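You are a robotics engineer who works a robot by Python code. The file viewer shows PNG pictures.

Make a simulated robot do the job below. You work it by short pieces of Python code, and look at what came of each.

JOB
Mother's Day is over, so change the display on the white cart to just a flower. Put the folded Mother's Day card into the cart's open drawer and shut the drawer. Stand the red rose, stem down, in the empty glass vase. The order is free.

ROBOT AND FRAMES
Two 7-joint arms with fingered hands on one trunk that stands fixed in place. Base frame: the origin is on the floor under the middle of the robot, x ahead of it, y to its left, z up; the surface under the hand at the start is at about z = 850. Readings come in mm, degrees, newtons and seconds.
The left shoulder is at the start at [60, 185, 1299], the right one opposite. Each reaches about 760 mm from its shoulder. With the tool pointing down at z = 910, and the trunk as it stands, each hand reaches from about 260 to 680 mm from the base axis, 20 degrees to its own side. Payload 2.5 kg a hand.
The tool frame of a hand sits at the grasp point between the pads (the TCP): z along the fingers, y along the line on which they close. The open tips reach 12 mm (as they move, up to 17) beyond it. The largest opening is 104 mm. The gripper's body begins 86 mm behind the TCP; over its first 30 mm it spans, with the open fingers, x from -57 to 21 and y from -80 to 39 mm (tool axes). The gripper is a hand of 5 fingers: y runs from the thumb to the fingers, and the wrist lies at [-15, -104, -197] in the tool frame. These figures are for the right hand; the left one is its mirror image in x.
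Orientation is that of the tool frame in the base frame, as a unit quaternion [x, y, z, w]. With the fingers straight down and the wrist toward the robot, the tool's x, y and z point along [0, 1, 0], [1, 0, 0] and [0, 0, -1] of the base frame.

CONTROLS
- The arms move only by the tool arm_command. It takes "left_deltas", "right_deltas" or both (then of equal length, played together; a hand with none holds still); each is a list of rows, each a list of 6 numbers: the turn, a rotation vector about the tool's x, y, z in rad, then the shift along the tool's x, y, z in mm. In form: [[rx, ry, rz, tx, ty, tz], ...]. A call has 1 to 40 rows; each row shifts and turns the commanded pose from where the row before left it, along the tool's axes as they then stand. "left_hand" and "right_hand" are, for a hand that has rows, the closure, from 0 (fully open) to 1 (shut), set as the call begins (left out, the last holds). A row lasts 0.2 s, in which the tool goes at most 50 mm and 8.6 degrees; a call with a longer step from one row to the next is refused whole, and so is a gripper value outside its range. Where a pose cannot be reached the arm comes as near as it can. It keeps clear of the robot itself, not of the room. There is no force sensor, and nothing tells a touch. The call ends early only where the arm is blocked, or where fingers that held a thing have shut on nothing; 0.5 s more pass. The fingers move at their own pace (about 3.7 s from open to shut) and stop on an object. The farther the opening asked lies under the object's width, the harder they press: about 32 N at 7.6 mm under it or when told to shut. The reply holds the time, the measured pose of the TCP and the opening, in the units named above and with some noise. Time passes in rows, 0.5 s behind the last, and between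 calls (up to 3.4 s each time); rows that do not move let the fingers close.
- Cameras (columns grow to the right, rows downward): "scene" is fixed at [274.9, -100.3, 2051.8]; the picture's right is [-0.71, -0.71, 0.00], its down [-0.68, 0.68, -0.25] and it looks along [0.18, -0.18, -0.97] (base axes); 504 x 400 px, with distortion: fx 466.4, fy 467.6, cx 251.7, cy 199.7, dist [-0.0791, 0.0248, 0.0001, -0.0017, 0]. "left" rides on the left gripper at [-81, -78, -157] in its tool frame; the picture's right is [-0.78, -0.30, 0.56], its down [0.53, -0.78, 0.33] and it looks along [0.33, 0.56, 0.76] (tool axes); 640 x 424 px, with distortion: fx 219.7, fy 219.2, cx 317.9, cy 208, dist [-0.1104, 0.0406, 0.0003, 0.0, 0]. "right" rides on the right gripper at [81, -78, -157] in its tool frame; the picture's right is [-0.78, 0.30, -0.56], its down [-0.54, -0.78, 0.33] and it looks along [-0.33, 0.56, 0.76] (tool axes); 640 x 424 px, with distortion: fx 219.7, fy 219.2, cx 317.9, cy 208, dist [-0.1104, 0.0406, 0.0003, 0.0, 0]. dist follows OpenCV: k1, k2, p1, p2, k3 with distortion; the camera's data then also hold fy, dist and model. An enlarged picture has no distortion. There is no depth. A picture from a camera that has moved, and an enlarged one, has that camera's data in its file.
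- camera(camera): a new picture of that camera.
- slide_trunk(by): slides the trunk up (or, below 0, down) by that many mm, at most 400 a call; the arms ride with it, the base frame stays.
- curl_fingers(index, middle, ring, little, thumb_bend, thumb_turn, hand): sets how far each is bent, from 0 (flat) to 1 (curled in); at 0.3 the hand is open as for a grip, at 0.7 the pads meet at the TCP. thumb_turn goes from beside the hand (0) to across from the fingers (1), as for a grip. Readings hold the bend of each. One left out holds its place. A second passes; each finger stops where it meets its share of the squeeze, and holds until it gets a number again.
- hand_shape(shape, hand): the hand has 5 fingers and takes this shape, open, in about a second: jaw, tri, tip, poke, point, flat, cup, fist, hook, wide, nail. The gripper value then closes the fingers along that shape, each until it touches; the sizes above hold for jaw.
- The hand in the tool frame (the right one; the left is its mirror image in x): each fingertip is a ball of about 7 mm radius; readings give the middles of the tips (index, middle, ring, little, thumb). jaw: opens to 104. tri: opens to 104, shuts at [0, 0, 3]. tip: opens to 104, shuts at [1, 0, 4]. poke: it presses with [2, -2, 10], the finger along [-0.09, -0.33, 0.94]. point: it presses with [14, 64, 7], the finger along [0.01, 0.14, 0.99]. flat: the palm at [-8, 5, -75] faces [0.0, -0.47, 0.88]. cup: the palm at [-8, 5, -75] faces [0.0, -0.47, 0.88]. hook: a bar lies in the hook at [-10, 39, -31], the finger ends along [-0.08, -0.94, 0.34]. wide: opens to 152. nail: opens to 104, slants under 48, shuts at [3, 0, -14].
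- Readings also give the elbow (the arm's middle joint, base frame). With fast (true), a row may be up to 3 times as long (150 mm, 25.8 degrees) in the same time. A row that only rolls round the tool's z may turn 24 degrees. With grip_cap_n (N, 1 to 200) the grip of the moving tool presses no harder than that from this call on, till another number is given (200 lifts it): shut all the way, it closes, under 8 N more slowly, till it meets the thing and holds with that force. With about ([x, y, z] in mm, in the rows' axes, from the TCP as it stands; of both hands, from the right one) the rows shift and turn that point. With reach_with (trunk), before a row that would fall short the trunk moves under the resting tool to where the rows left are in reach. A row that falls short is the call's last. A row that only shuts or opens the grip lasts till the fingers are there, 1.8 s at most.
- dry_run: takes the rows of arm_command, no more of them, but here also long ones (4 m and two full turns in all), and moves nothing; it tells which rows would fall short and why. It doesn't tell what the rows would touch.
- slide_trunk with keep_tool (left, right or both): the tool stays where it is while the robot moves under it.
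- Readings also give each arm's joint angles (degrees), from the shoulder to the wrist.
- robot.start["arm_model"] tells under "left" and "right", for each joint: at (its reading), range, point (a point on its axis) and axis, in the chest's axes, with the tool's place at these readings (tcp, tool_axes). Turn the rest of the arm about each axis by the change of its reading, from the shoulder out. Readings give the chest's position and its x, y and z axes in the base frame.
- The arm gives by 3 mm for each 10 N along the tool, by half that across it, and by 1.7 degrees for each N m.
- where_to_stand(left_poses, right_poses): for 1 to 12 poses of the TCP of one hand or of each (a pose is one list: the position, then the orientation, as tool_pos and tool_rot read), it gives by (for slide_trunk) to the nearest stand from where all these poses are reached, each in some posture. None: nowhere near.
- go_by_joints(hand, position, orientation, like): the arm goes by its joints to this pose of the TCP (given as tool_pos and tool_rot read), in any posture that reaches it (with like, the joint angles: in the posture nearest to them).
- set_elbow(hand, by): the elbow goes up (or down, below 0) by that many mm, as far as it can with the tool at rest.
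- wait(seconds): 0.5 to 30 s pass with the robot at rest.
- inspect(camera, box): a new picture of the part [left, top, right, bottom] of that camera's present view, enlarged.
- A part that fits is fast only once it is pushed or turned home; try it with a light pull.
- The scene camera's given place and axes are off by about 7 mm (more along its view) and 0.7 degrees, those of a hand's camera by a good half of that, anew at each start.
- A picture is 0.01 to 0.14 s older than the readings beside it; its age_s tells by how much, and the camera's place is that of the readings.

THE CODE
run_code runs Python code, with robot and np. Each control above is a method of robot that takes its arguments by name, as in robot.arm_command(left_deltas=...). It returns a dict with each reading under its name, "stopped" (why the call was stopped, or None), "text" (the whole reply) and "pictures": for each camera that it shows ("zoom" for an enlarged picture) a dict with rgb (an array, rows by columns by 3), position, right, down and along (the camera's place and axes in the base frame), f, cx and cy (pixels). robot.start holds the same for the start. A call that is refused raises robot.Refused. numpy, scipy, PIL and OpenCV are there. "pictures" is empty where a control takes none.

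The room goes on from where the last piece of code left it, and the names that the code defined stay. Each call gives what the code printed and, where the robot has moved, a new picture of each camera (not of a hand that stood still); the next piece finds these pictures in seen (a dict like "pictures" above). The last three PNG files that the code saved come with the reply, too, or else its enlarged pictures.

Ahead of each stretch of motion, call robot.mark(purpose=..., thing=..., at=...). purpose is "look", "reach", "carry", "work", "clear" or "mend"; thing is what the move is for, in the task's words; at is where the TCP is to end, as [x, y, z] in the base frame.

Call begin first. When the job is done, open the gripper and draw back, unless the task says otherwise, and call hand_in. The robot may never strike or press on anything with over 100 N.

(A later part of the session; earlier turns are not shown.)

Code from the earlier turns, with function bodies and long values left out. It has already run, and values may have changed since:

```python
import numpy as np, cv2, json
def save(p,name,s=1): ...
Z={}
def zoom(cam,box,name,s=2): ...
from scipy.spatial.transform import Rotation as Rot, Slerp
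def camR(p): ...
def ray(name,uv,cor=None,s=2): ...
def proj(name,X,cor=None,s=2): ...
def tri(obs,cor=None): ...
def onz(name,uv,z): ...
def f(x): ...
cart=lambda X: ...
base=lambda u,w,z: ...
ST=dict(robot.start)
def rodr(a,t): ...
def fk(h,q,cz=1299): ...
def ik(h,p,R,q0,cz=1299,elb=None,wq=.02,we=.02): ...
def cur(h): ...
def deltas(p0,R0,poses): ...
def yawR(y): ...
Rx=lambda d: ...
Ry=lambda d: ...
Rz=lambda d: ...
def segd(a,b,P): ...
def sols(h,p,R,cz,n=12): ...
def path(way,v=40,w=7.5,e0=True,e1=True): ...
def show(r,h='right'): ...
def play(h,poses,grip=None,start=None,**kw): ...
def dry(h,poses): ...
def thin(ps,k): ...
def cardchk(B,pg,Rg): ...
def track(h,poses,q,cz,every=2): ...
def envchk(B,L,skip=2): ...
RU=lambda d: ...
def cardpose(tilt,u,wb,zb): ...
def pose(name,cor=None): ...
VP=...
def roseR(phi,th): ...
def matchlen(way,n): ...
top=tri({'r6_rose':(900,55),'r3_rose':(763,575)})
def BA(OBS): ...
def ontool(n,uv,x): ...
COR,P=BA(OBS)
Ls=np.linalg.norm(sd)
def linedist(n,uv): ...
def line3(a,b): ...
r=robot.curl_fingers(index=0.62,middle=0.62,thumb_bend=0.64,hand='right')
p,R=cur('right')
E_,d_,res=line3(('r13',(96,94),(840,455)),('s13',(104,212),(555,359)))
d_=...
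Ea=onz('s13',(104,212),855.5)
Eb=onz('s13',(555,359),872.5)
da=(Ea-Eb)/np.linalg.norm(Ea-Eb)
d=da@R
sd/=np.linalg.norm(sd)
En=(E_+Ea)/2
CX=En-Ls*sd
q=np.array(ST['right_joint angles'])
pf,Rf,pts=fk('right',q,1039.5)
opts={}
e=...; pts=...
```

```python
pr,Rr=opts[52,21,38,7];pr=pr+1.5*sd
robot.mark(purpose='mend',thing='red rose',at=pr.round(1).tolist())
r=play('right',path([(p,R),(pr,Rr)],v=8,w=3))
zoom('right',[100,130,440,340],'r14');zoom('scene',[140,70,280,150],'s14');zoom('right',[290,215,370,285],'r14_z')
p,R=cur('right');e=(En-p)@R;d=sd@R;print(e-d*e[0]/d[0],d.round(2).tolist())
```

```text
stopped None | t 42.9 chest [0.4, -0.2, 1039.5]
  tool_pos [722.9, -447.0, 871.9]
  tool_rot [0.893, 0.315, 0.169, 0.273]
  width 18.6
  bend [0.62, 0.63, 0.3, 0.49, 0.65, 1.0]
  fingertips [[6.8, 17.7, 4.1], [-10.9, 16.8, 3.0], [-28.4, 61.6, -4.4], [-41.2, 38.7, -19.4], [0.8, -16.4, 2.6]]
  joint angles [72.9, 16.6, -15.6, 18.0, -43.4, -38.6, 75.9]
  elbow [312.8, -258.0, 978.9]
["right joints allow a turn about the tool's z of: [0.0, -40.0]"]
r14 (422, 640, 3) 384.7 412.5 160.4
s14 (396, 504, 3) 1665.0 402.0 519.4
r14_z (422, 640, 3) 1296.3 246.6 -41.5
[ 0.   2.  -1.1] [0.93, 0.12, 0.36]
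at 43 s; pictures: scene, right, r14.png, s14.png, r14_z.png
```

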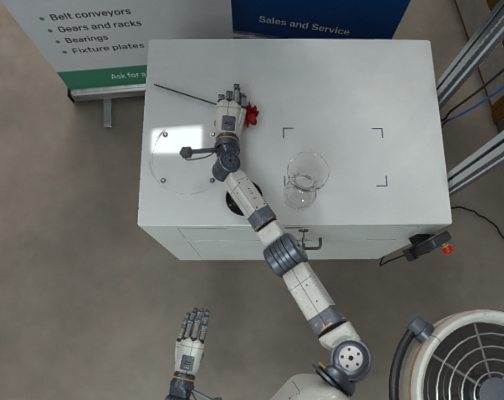

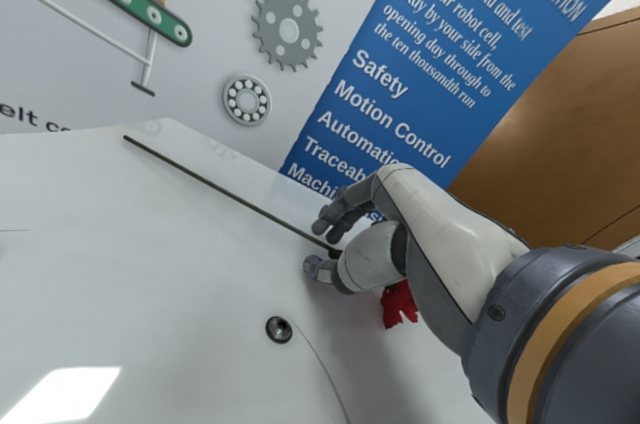

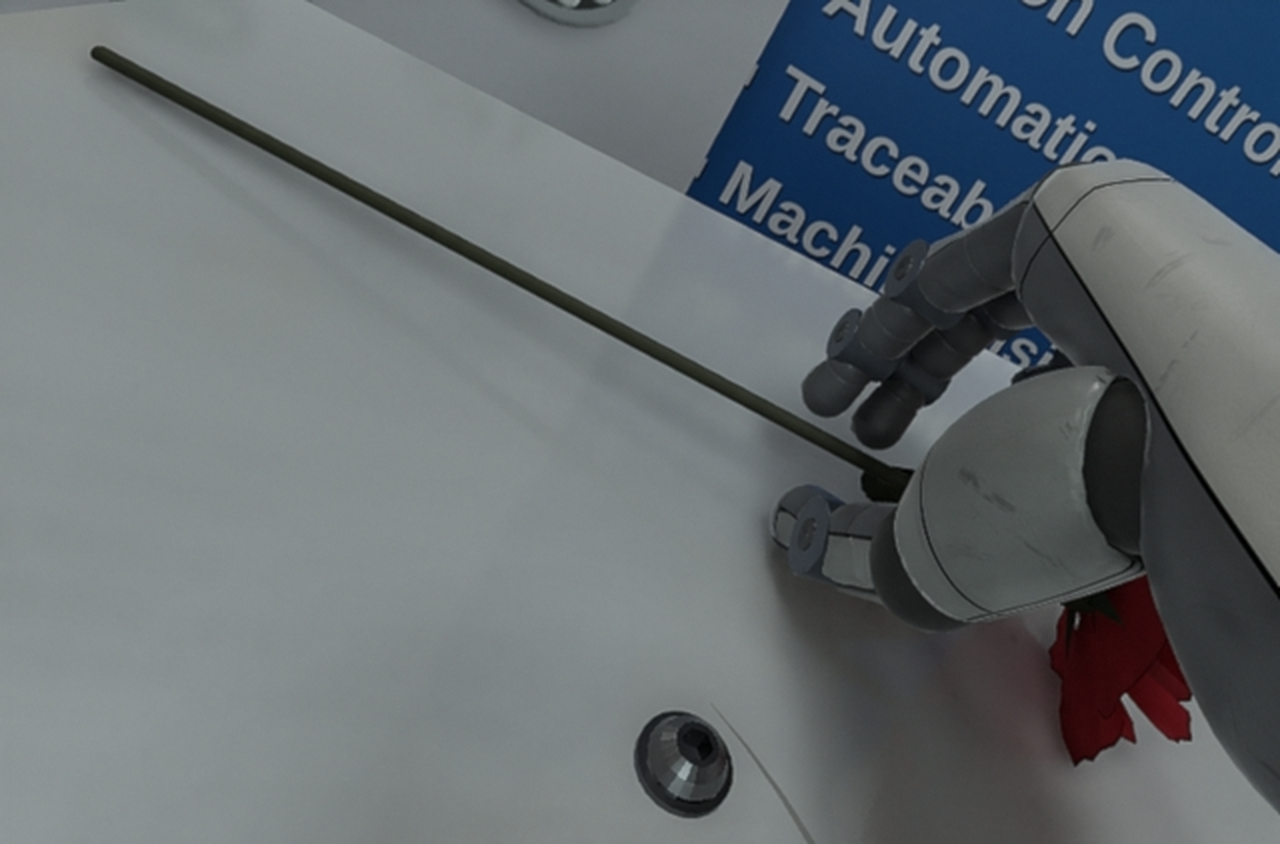

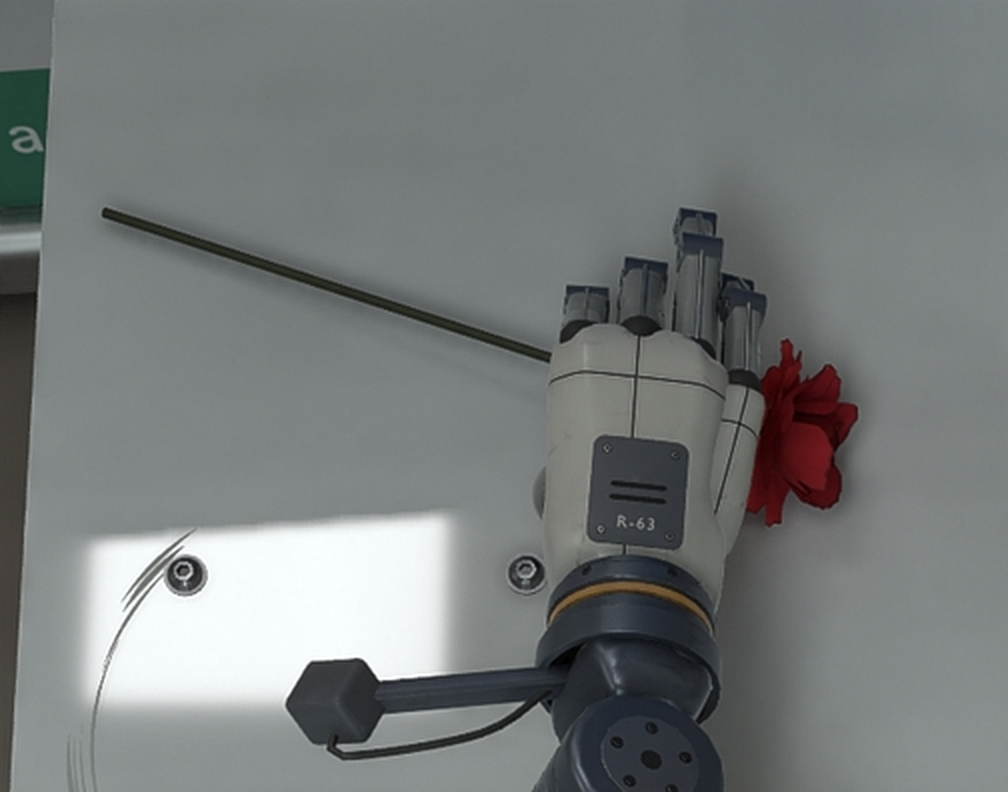

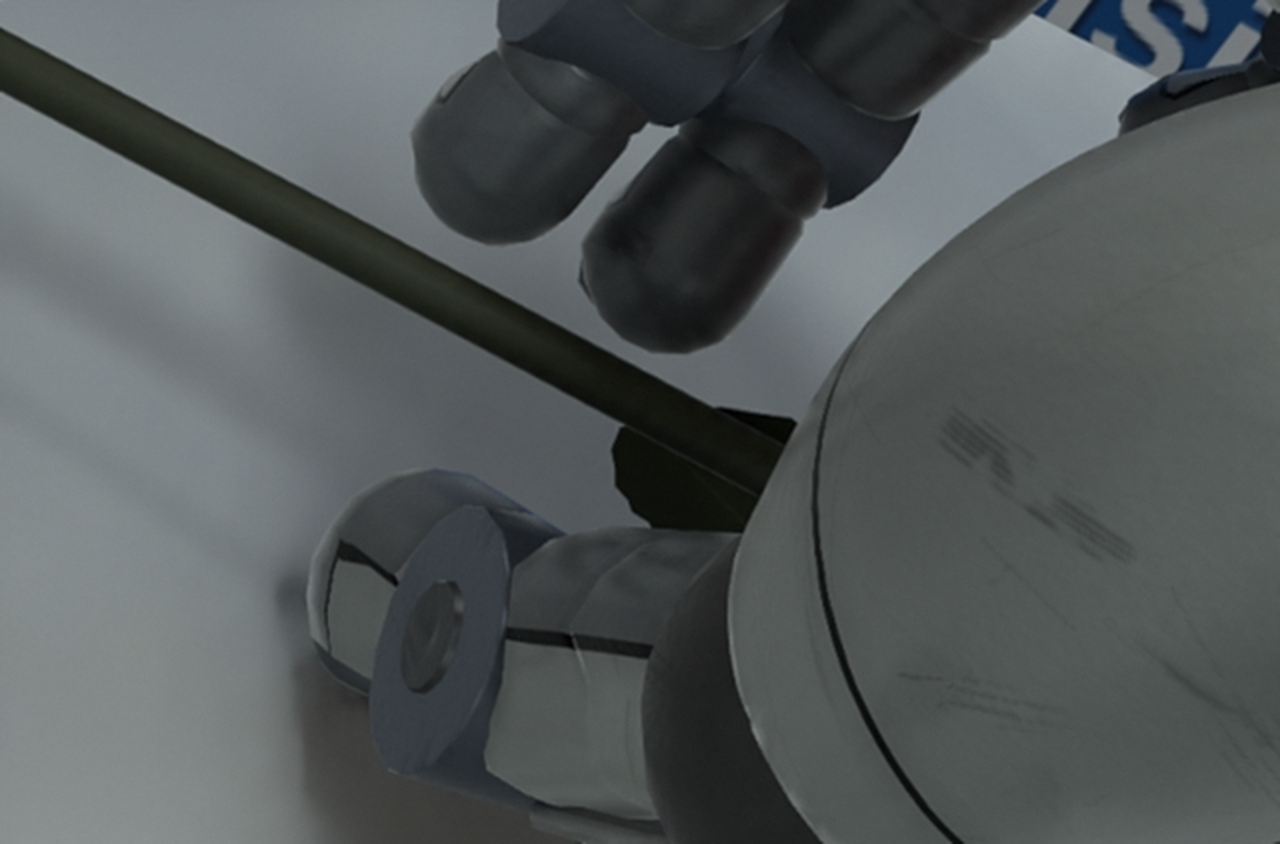

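```python
robot.mark(purpose='reach',thing='red rose',at=pr.round(1).tolist())
r=robot.curl_fingers(index=0.73,middle=0.73,thumb_bend=0.72,hand='right');show(r)
zoom('right',[100,110,440,340],'r15');zoom('scene',[140,70,280,150],'s15');zoom('right',[290,215,370,285],'r15_z')
```

```text
stopped None | t 44.2 chest [0.4, -0.2, 1039.5]
  tool_pos [723.0, -446.8, 871.5]
  tool_rot [0.893, 0.315, 0.17, 0.273]
  width 0.0
  bend [0.71, 0.72, 0.27, 0.49, 0.72, 1.0]
  fingertips [[5.9, 7.9, 1.8], [-11.0, 3.8, -1.4], [-28.4, 64.4, -3.6], [-41.2, 38.7, -19.4], [1.9, -4.0, 2.2]]
  joint angles [72.9, 16.5, -15.6, 17.8, -43.5, -38.5, 76.0]
  elbow [315.0, -255.5, 980.3]
r15 (422, 640, 3) 373.0 409.7 180.3
s15 (396, 504, 3) 1665.0 402.0 519.4
r15_z (422, 640, 3) 1296.3 246.6 -41.5
at 44 s; pictures: scene, right, r15.png, s15.png, r15_z.png
```

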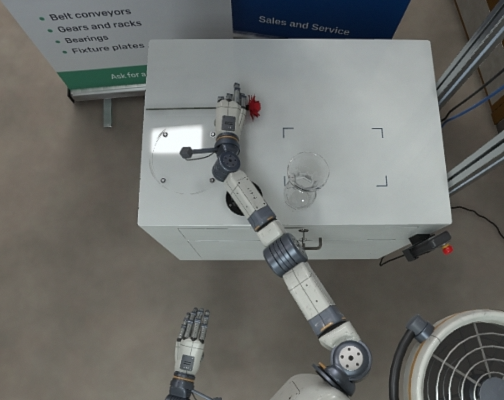

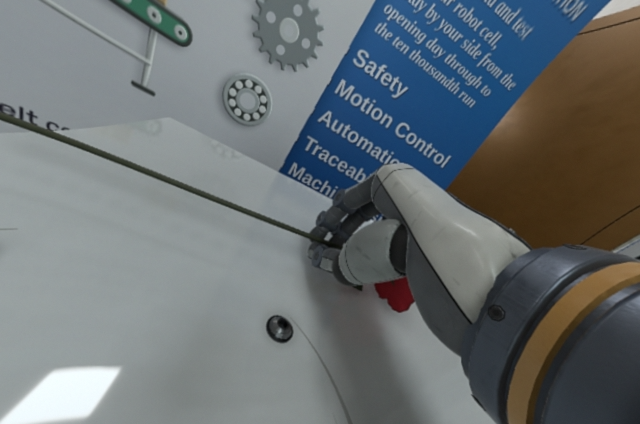

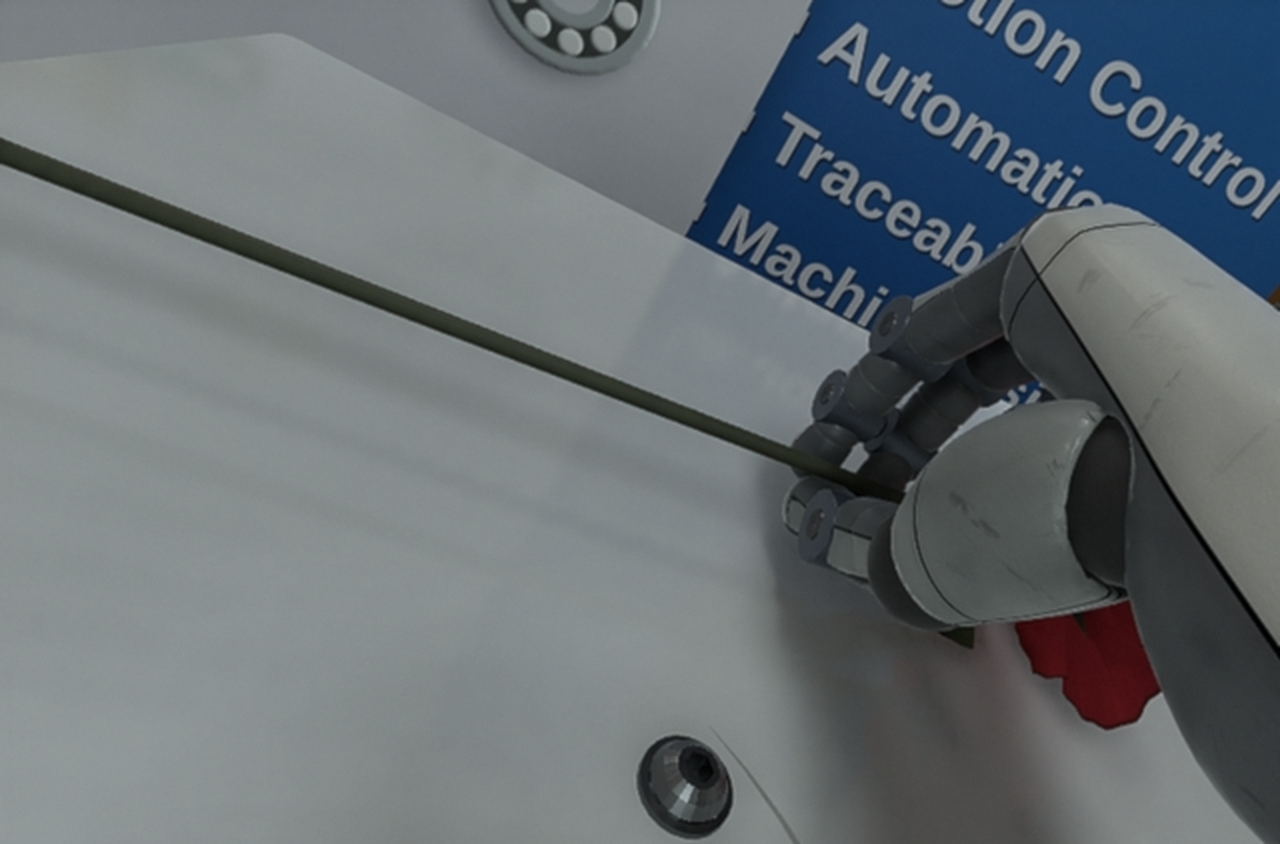

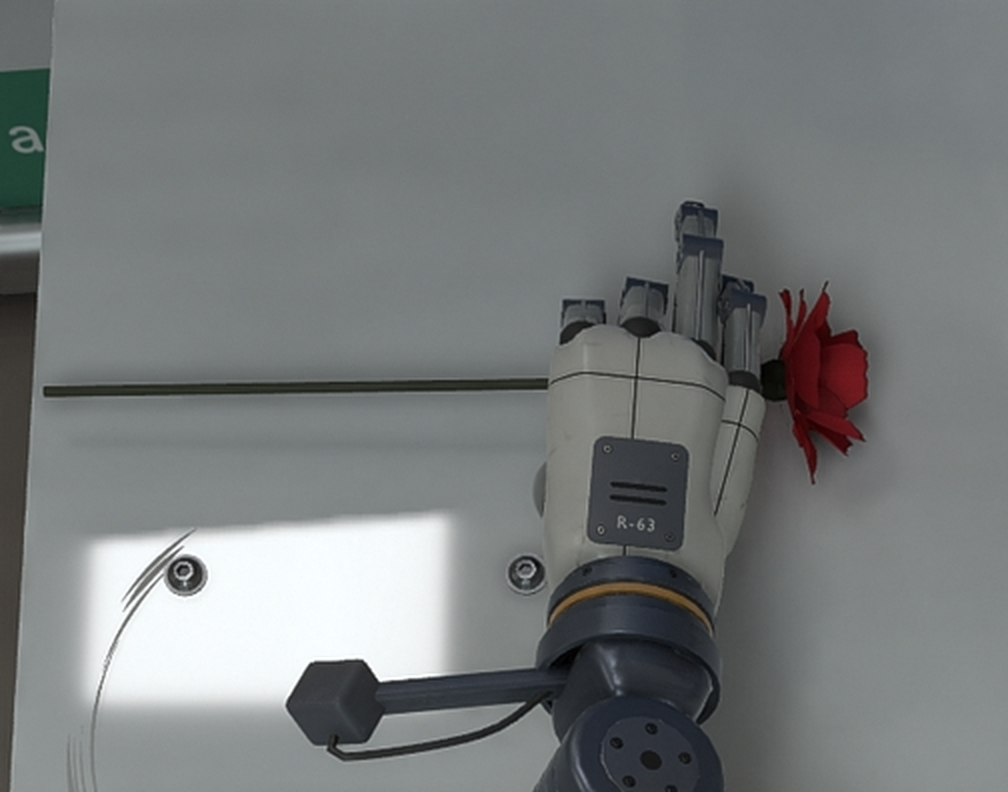

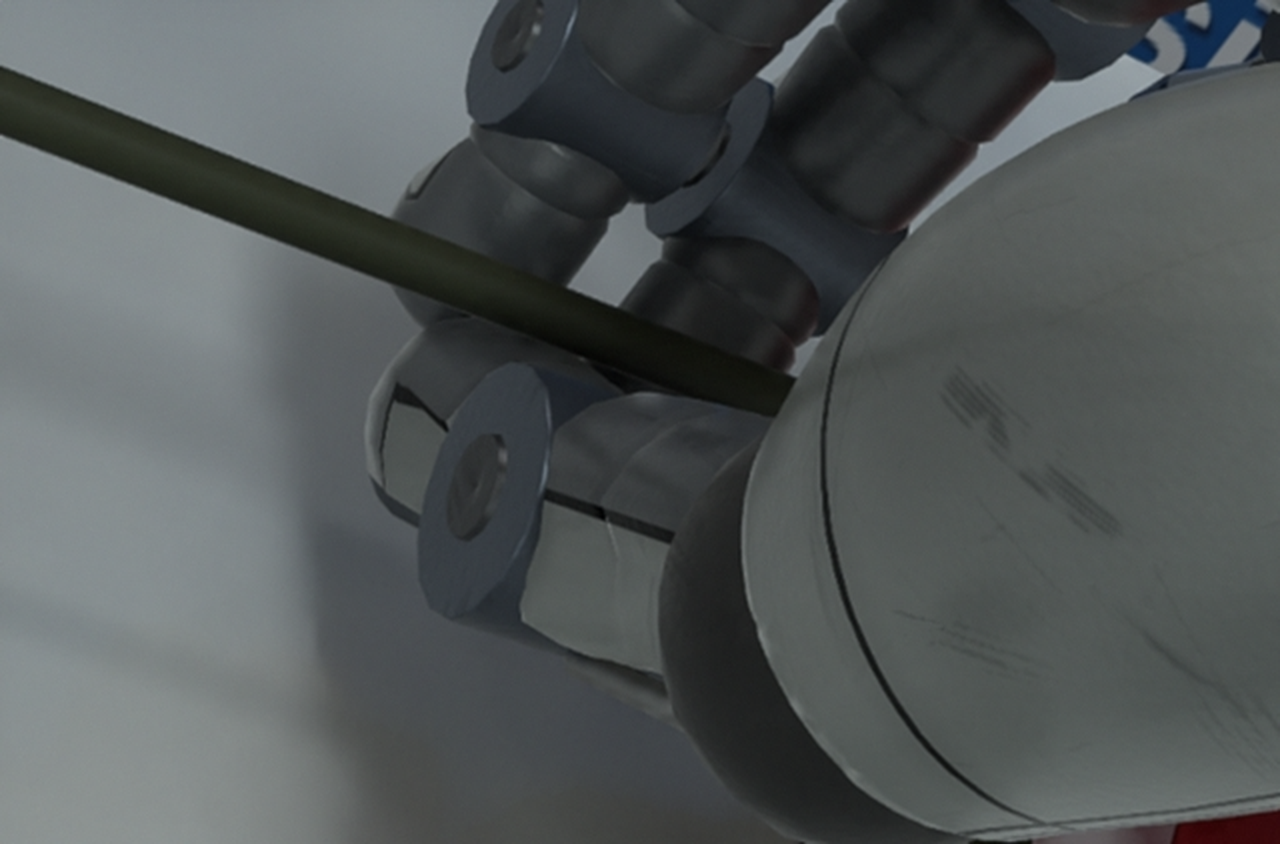

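```python
p,R=cur('right')
def planes(a,b):
    ns=[];cs=[]
    for n,u1,u2 in (a,b):
        o,d1=ray(n,u1);_,d2=ray(n,u2);nn=np.cross(d1,d2);nn/=np.linalg.norm(nn);ns.append(nn);cs.append(nn@o)
    d=np.cross(*ns);print('plane angle',np.degrees(np.arcsin(np.linalg.norm(d))).round(1));d/=np.linalg.norm(d)
    o,dd=ray(b[0],b[1]);E=o+dd*(cs[0]-ns[0]@o)/(ns[0]@dd)
    if d@(E-p)<0:d=-d
    return E,d
E_,d_=planes(('r15',(5,152),(790,456)),('s15',(44,391),(545,383)))
print(E_,d_.round(3).tolist(),'calyx',E_-Ls*d_);e=(E_-p)@R;d=d_@R;print(d.round(3).tolist())
for x in (-54,-28,-11,0,6): print(e+d*(x-e[0])/d[0])
for t in np.array(ST['right_fingertips'])[[0,1,4]]: v=t-e;print(np.linalg.norm(v-(v@d)*d).round(1),-(v-(v@d)*d))
for nm,uv,x in (('thIP',(477,486),9.5),('idxDIP',(517,33),13),):print(nm,ontool('r15_z',uv,x))
print('idxPIP',ontool('r15',(889,322),14))
zoom('right',[335,255,435,335],'r15_b');zoom('scene',[225,85,270,125],'s15_b')
```

```text
plane angle 36.3
[ 872.1 -291.9  872.5] [0.71, 0.703, -0.037] calyx [ 679.8 -482.4  882.5]
[0.984, -0.147, 0.099]
[-54.    9.5 -15.7]
[-28.    5.6 -13.1]
[-11.    3.  -11.3]
[  0.    1.4 -10.2]
[ 6.   0.5 -9.6]
13.6 [  0.   -7.4 -11.4]
9.9 [ 0.9 -0.9 -9.9]
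13.1 [  1.9   4.8 -12. ]
thIP [  9.5 -17.7 -18.6]
idxDIP [13.  19.7 -8.6]
idxPIP [ 14.   33.  -30.1]
r15_b (422, 640, 3) 1060.3 -21.1 -228.7
s15_b (396, 504, 3) 4569.3 292.6 1126.5
at 44 s; pictures: r15_b.png, s15_b.png
```

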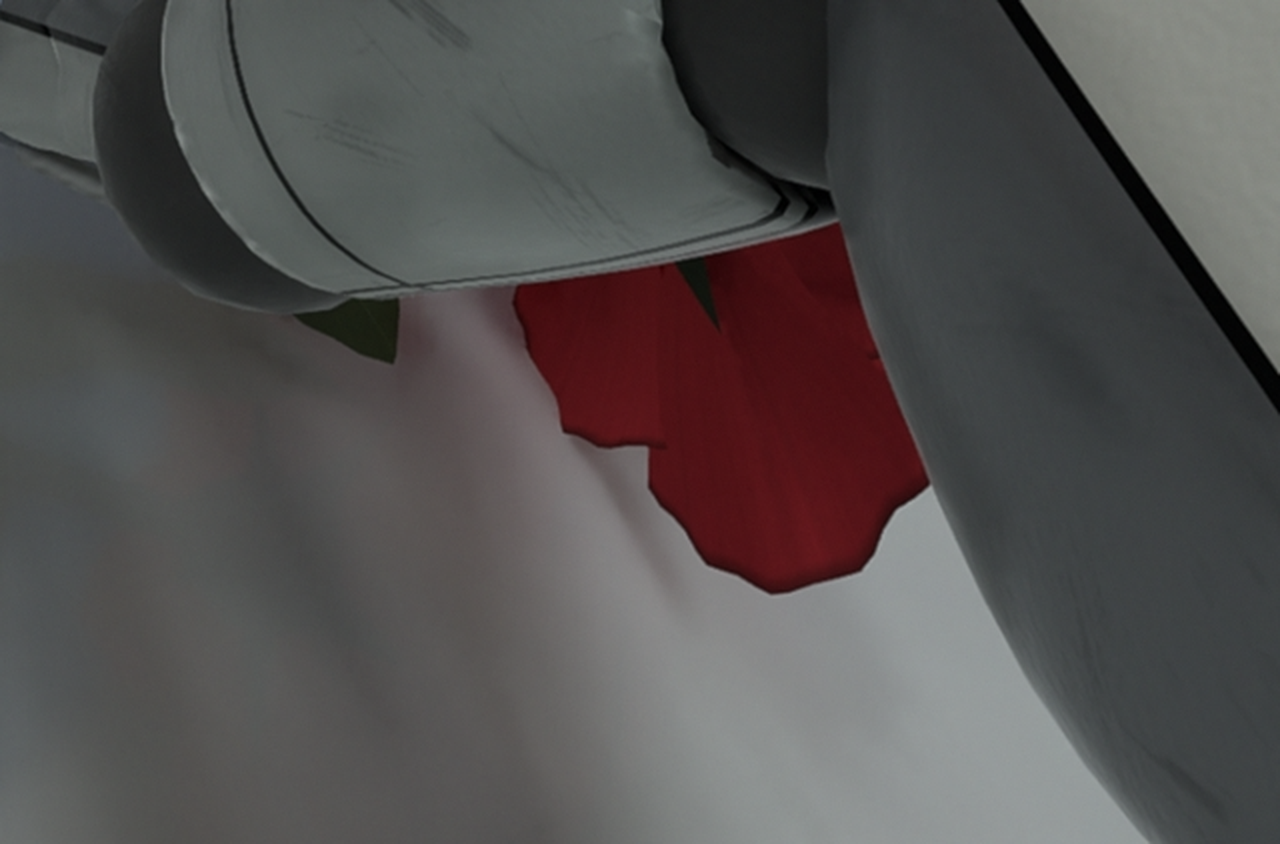

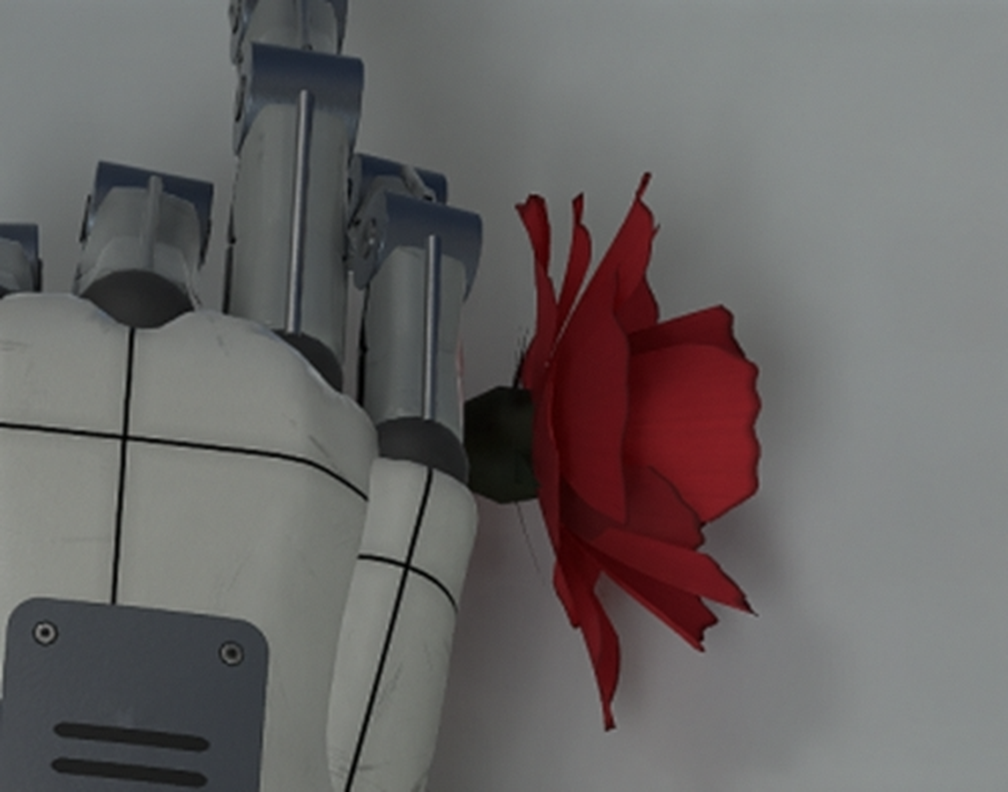

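```python
robot.mark(purpose='mend',thing='red rose',at=(p-11*R[:,2]).round(1).tolist())
r=robot.curl_fingers(index=0.62,middle=0.62,thumb_bend=0.64,hand='right');show(r)
zoom('right',[0,90,440,340],'r16');zoom('scene',[135,70,280,150],'s16');zoom('right',[290,215,370,285],'r16_z')
```

```text
stopped None | t 45.5 chest [0.4, -0.2, 1039.5]
  tool_pos [722.9, -446.9, 871.5]
  tool_rot [0.893, 0.315, 0.17, 0.273]
  width 17.8
  bend [0.63, 0.63, 0.24, 0.49, 0.64, 1.0]
  fingertips [[6.5, 16.7, 4.2], [-10.8, 16.6, 5.2], [-29.3, 69.1, -4.0], [-41.2, 38.7, -19.4], [1.0, -16.1, 2.8]]
  joint angles [72.9, 16.5, -15.6, 17.8, -43.5, -38.5, 76.0]
  elbow [315.0, -255.5, 980.3]
r16 (422, 640, 3) 304.8 459.7 200.5
s16 (396, 504, 3) 1606.7 405.6 508.2
r16_z (422, 640, 3) 1296.3 246.6 -41.5
at 45 s; pictures: scene, right, r16.png, s16.png, r16_z.png
```

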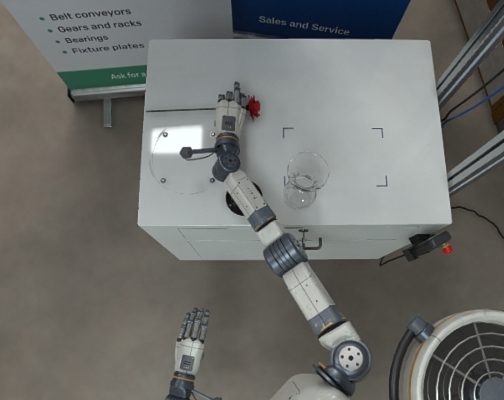

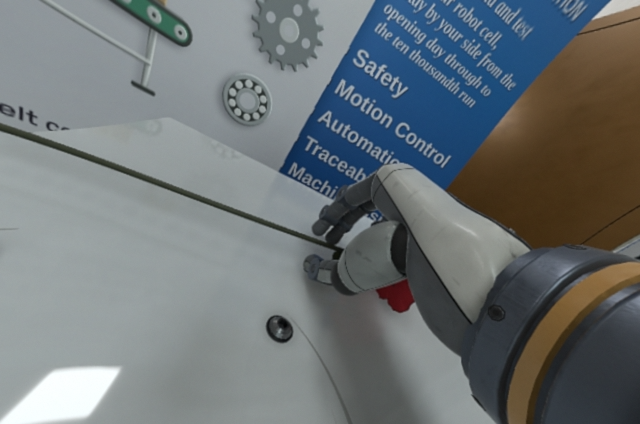

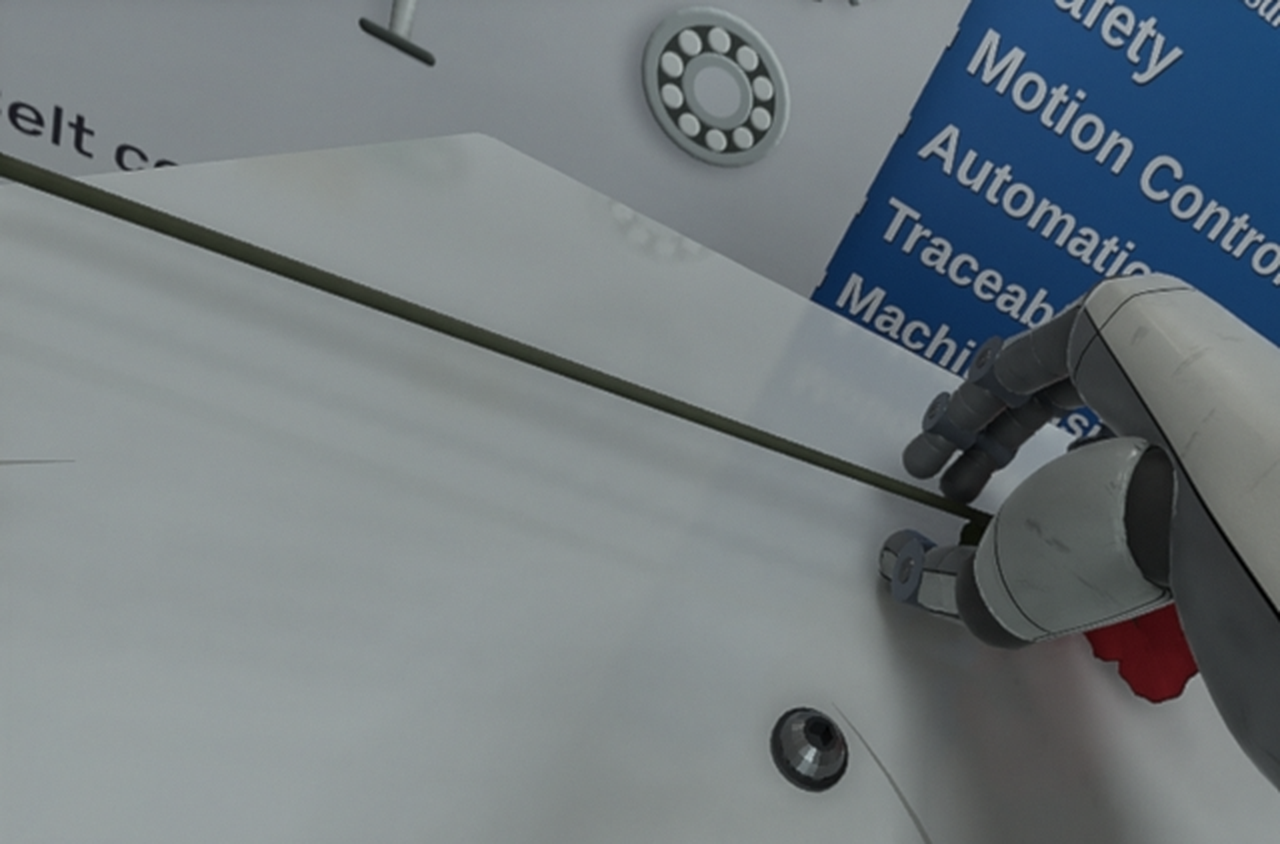

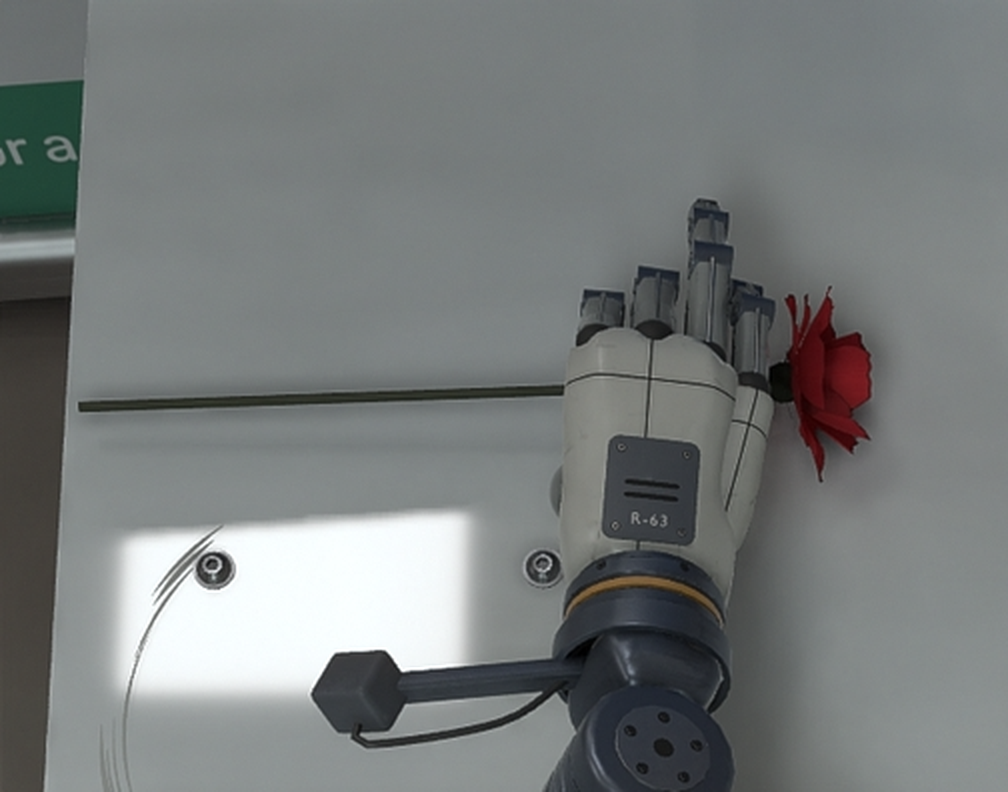

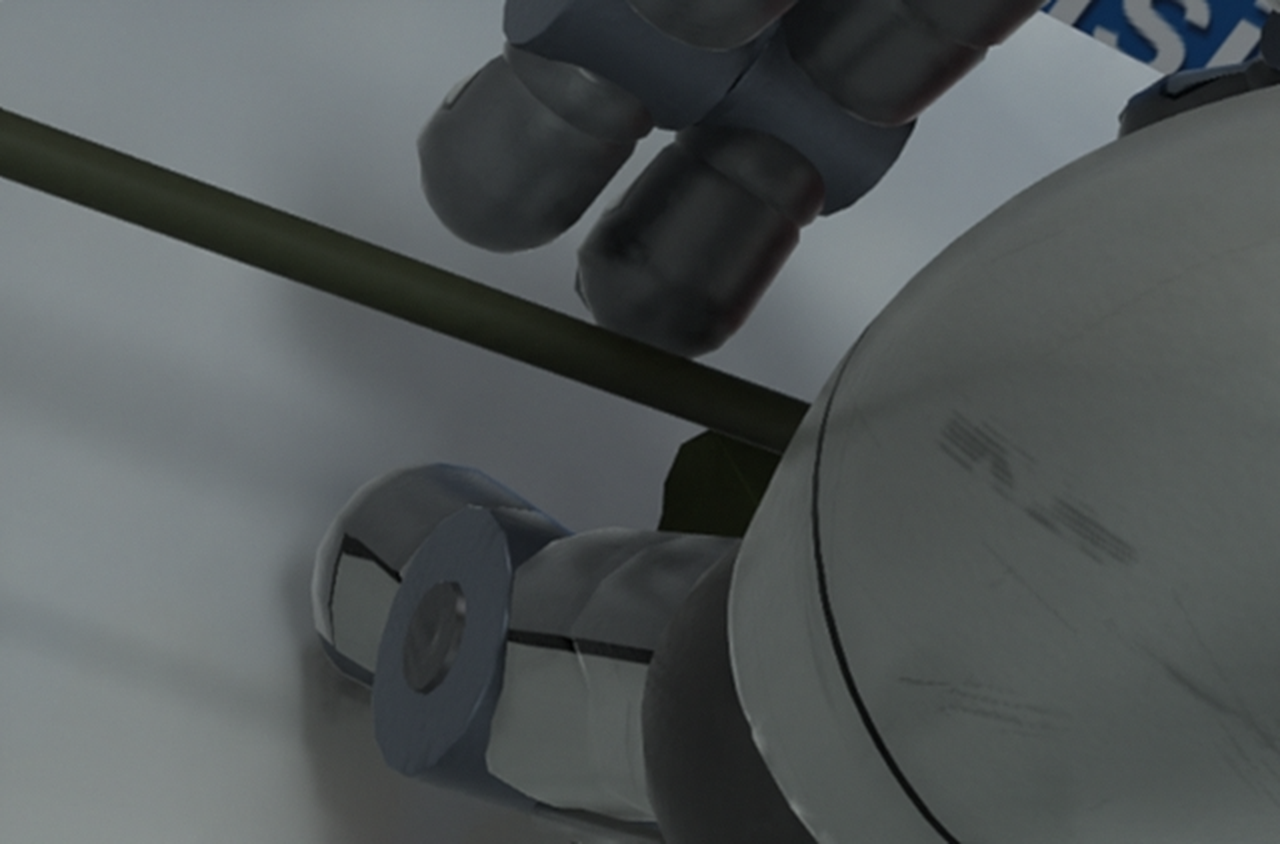

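```python
p,R=cur('right')
E_,d_=planes(('r16_z',(10,146),(790,424)),('s16',(79,407),(562,390)))
print(E_,d_.round(3).tolist(),'calyx',E_-Ls*d_);e=(E_-p)@R;d=d_@R;print(d.round(3).tolist(),e-d*e[0]/d[0])
print('cam in tool',R.T@(Z['r16_z']['position']-p),'scrB',proj('r16',P['scrB'])-(820,733),proj('s16',P['scrB'])-(543,565))
for i,uv in ((0,(502,167)),(1,(666,272)),(4,(422,574))): print(proj('r16_z',p+R@ST['right_fingertips'][i])-uv)
def overlay(n):
    im=cv2.resize(Z[n]['rgb'],None,fx=2,fy=2,interpolation=cv2.INTER_CUBIC);o,Rc=pose(n)
    im=np.clip(im*1.5,0,255).astype(np.uint8)
    for t in ST['right_fingertips']:
        X=p+R@t;uv=proj(n,X);cv2.circle(im,tuple(int(round(a)) for a in uv),int(round(7*2*Z[n]['f']/((X-o)@Rc[:,2]))),(255,255,0),1)
    save(im,n+'.png')
zoom('scene',[208,76,262,122],'s16_z');overlay('s16_z');overlay('r16_z')
```

```text
plane angle 35.1
[ 869.2 -288.4  867.6] [0.7, 0.712, -0.054] calyx [ 679.5 -481.2  882.3]
[0.98, -0.167, 0.105] [  0.   -0.7 -10.4]
cam in tool [  80.7  -79.5 -158.1] scrB [-3.4 -4.4] [ 0.1 -1.7]
[-23.   -9.2]
[-26.6  -0.5]
[-10.2  -0.7]
s16_z (396, 504, 3) 3967.2 394.3 1055.9
at 45 s; pictures: s16_z.png, r16_z.png
```

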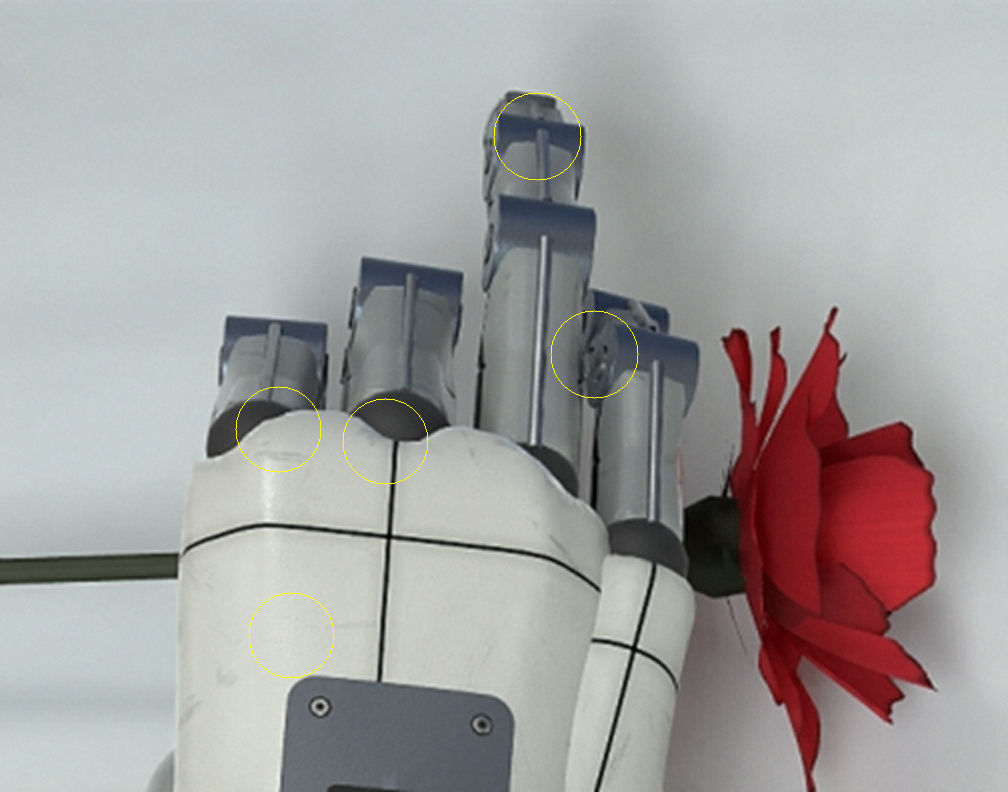

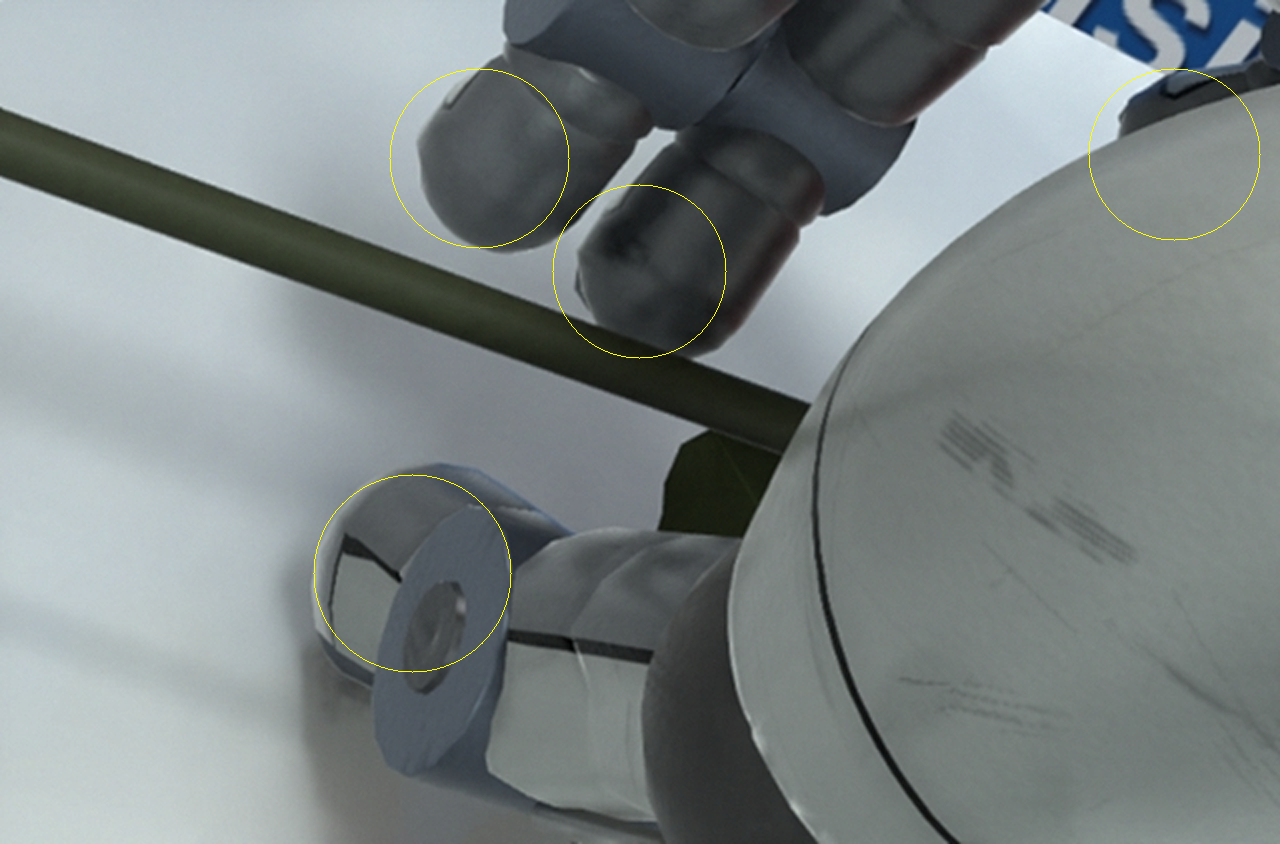

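```python
MOUNT=np.array([81.2,-78.2,-157.2])
for n in ('r11_f','r12','r13','r14','r15','r16'): print(n,Z[n]['position'],np.round(Z[n]['along'],4).tolist(),np.round(Z[n]['right'],4).tolist())
pcam=np.mean([Z[n]['position'] for n in ('r14','r15','r16')],0)-R@MOUNT
pfk=fk('right',ST['right_joint angles'],1039.5)[0]+[.4,-.2,0]
print(pcam,p,pfk)
for pt in (pcam,p,(pcam+p)/2):
    Z['r16x']=dict(Z['r16_z']);Z['r16x']['position']=pt+R@MOUNT
    E2,d2=planes(('r16x',(10,146),(790,424)),('s16',(79,407),(562,390)));e=(E2-pt)@R;d=d2@R
    print(e-d*e[0]/d[0],E2-Ls*d2,[proj('r16x',pt+R@ST['right_fingertips'][i])-uv for i,uv in ((0,(502,167)),(1,(666,272)),(4,(422,574)))],proj('s16_z',pt+R@ST['right_fingertips'][2]))
def width(n,u0,u1,l):
    g=Z[n]['rgb'].astype(float)[:,:,2];top=[];bot=[]
    for u in range(u0//2,u1//2):
        v=int(np.interp(2*u,[l[0][0],l[1][0]],[l[0][1],l[1][1]])/2);c=g[max(v-26,0):v+27,u];o=max(v-26,0);m=v-o
        for sgn,out in ((-1,top),(1,bot)):
            bg=c[:3].mean() if sgn<0 else c[-3:].mean();th=(bg+c[m+sgn*8])/2;i=m
            while c[i]<th:i+=sgn
            out.append((2*u+.5,2*(o+i-sgn*(c[i]-th)/(c[i]-c[i-sgn]))+.5))
    N=[]
    for L_ in (top,bot):
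        L_=np.array(L_);k=np.polyfit(L_[:,0],L_[:,1],1);a=ray(n,(u0,np.polyval(k,u0)))[1];b=ray(n,(u1,np.polyval(k,u1)))[1];nn=np.cross(a,b);N.append((nn/np.linalg.norm(nn),(a+b)/np.linalg.norm(a+b)))
    return abs(N[0][0]@N[1][1]),N[1][1]
for n,l,(E0,d0) in (('r13_z',((0,102),(700,435)),(En,sd)),('r14_z',((0,60),(700,428)),(En,sd)),('r16_z',((0,143),(790,424)),(E_,d_))):
    a,dv=width(n,100,440,l);o=pose(n)[0];dist=np.linalg.norm(np.cross(E0-o,d0))/np.linalg.norm(np.cross(dv,d0));print(n,round(dist,1),round(a*dist,3))
```

```text
r11_f [ 666.6 -280.7  971.6] [0.3713, -0.8613, -0.3469] [-0.7201, -0.5029, 0.4781]
r12 [ 666.5 -280.8  971.7] [0.3714, -0.8614, -0.3466] [-0.72, -0.5029, 0.4783]
r13 [ 666.5 -280.8  971.5] [0.371, -0.8614, -0.3469] [-0.7201, -0.5027, 0.4782]
r14 [ 670.3 -282.2  960.7] [0.3757, -0.8718, -0.3143] [-0.7018, -0.4892, 0.5178]
r15 [ 670.4 -282.   960.3] [0.3761, -0.8716, -0.3145] [-0.7017, -0.4896, 0.5177]
r16 [ 670.4 -282.   960.3] [0.3759, -0.8716, -0.3145] [-0.7017, -0.4895, 0.5177]
[ 721.5 -446.1  871.6] [ 722.9 -446.9  871.5] [ 723.1 -446.4  871.7]
plane angle 35.1
[ 0.   0.5 -9.7] [ 679.4 -481.2  882.5] [array([-16.2,   4.3]), array([-19. ,  13.2]), array([-3.2, 16.9])] [540.2 144.4]
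plane angle 35.1
[  0.   -0.4 -11.9] [ 678.8 -481.   883.6] [array([-16.2,   4.3]), array([-19. ,  13.2]), array([-3.2, 16.9])] [537.3 135.5]
plane angle 35.1
[  0.    0.1 -10.8] [ 679.1 -481.1  883. ] [array([-16.2,   4.3]), array([-19. ,  13.2]), array([-3.2, 16.9])] [538.7 139.9]
r13_z 201.4 4.125
r14_z 194.0 4.155
r16_z 176.5 4.128
at 45 s; pictures: none, as the robot has not moved
```

```python
pt=(pcam+p)/2;Z['r16x']['position']=pt+R@MOUNT
E2,d2=planes(('r16x',(10,146),(790,424)),('s16',(79,407),(562,390)))
En=(E2+E_)/2;sd=d2+d_;sd/=np.linalg.norm(sd);CX=En-Ls*sd;print('g now',(pt-CX)@sd,'theta now',np.degrees(np.arcsin(R[2,1])))
q=np.array(ST['right_joint angles']);opts={}
for g,phi,th,yw in ((58,2,38,0),(58,2,32,0),(58,2,28,0),(58,0,32,0),(58,3,25,0)):
    R_=roseR(0,th)@Rz(-yw)@Ry(phi);p_=CX+g*sd-2.5*R_[:,2];opts[g,phi,th,yw]=(p_,R_)
    qq,e,pts=ik('right',p_,R_,q,1039.5)
    print(g,phi,th,yw,qq,round(e,1),(p_-pt)@R,np.degrees(Rot.from_matrix(R.T@R_).as_rotvec()),'thumb z',(p_+R_@ST['right_fingertips'][4])[2].round(1),'vase',segd(pts[3],pts[5],VP).round(),pts[3])
    print('   ',robot.dry_run(right_deltas=deltas(pt,R,[(p_,R_)]))['text'].split('\n')[0][:150])
```

```text
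plane angle 35.1
g now 55.30239638246103 theta now 36.48531621558808
58 2 38 0 [ 67.2  18.3 -15.5  31.3 -36.  -42.   58.3] 0.0 [  3.9  -0.7 -12.5] [-0.8 -4.  -9.7] thumb z 869.4 vase 91.0 [ 305.3 -264.9  957.6]
    every row is in reach
58 2 32 0 [ 74.9  16.6 -12.3  20.3 -33.5 -41.3  53. ] 0.0 [  3.9  -0.5 -12.4] [ 5.2 -4.5 -9.3] thumb z 870.7 vase 102.0 [ 316.1 -258.   990.6]
    every row is in reach
58 2 28 0 [ 82.   15.5 -10.5   8.6 -34.3 -38.6  52.1] 3.2 [  3.9  -0.3 -12.4] [ 9.1 -4.8 -9. ] thumb z 871.7 vase 104.0 [ 321.3 -253.9 1022.6]
    right hand would fall short: row 1 (row 1: the arm is stretched; short by 4.0 mm and 3.0 degrees; no clear posture reaches the last pose from here; wi
58 0 32 0 [ 80.7  14.6 -13.8   8.7 -39.8 -38.3  59. ] 0.4 [  4.   -0.5 -12.4] [ 5.  -6.5 -9.4] thumb z 870.7 vase 112.0 [ 322.1 -248.6 1016.3]
    every row is in reach
58 3 25 0 [ 82.8  16.3 -11.3   8.7 -28.1 -39.6  48. ] 6.5 [  3.9  -0.2 -12.4] [12.2 -4.1 -8.7] thumb z 872.4 vase 98.0 [ 320.6 -257.3 1026.6]
    right hand would fall short: row 1 (row 1: the arm is stretched; short by 7.0 mm and 8.0 degrees; no clear posture reaches the last pose from here; wi
at 45 s; pictures: scene
```

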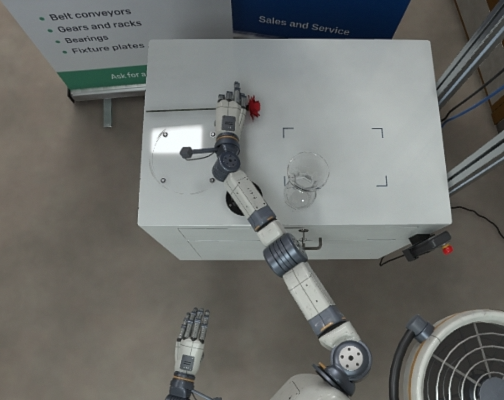

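```python
Rr=roseR(1,35);pr=CX+57*sd-2.5*Rr[:,2]
robot.mark(purpose='mend',thing='red rose',at=pr.round(1).tolist())
r=play('right',path([(pt,R),(pr,Rr)],v=8,w=4),start=(pt,R));print(pr)
r=robot.curl_fingers(index=0.675,middle=0.675,thumb_bend=0.68,hand='right');show(r)
zoom('right',[0,60,440,340],'r17');zoom('scene',[135,70,280,150],'s17');zoom('right',[290,215,370,285],'r17_z')
```

```text
stopped None | t 47.0 chest [0.4, -0.2, 1039.5]
  tool_pos [719.8, -438.7, 882.6]
  tool_rot [0.874, 0.38, 0.101, 0.284]
  width 17.9
  bend [0.63, 0.62, 0.2, 0.49, 0.64, 1.0]
  fingertips [[6.5, 16.7, 4.2], [-10.8, 16.6, 5.2], [-28.6, 72.7, -5.7], [-41.2, 38.7, -19.4], [1.0, -16.1, 2.8]]
  joint angles [71.1, 17.0, -13.4, 25.9, -35.6, -42.2, 55.1]
  elbow [313.6, -260.2, 974.4]
["right joints allow a turn about the tool's z of: [0.0, -50.0]"]
[ 718.2 -439.5  881.6]
stopped None | t 48.2 chest [0.4, -0.2, 1039.5]
  tool_pos [719.7, -439.1, 882.7]
  tool_rot [0.874, 0.38, 0.101, 0.285]
  width 5.3
  bend [0.67, 0.67, 0.2, 0.49, 0.68, 1.0]
  fingertips [[5.9, 12.1, 3.9], [-11.0, 11.7, 4.0], [-28.6, 72.7, -5.7], [-41.2, 38.7, -19.4], [2.4, -9.5, 1.3]]
  joint angles [71.1, 17.1, -13.4, 25.8, -35.7, -42.1, 55.2]
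  elbow [313.6, -260.2, 974.4]
r17 (422, 640, 3) 304.2 458.9 223.7
s17 (396, 504, 3) 1606.7 405.6 508.2
r17_z (422, 640, 3) 1296.3 246.6 -41.5
at 48 s; pictures: scene, right, r17.png, s17.png, r17_z.png
```

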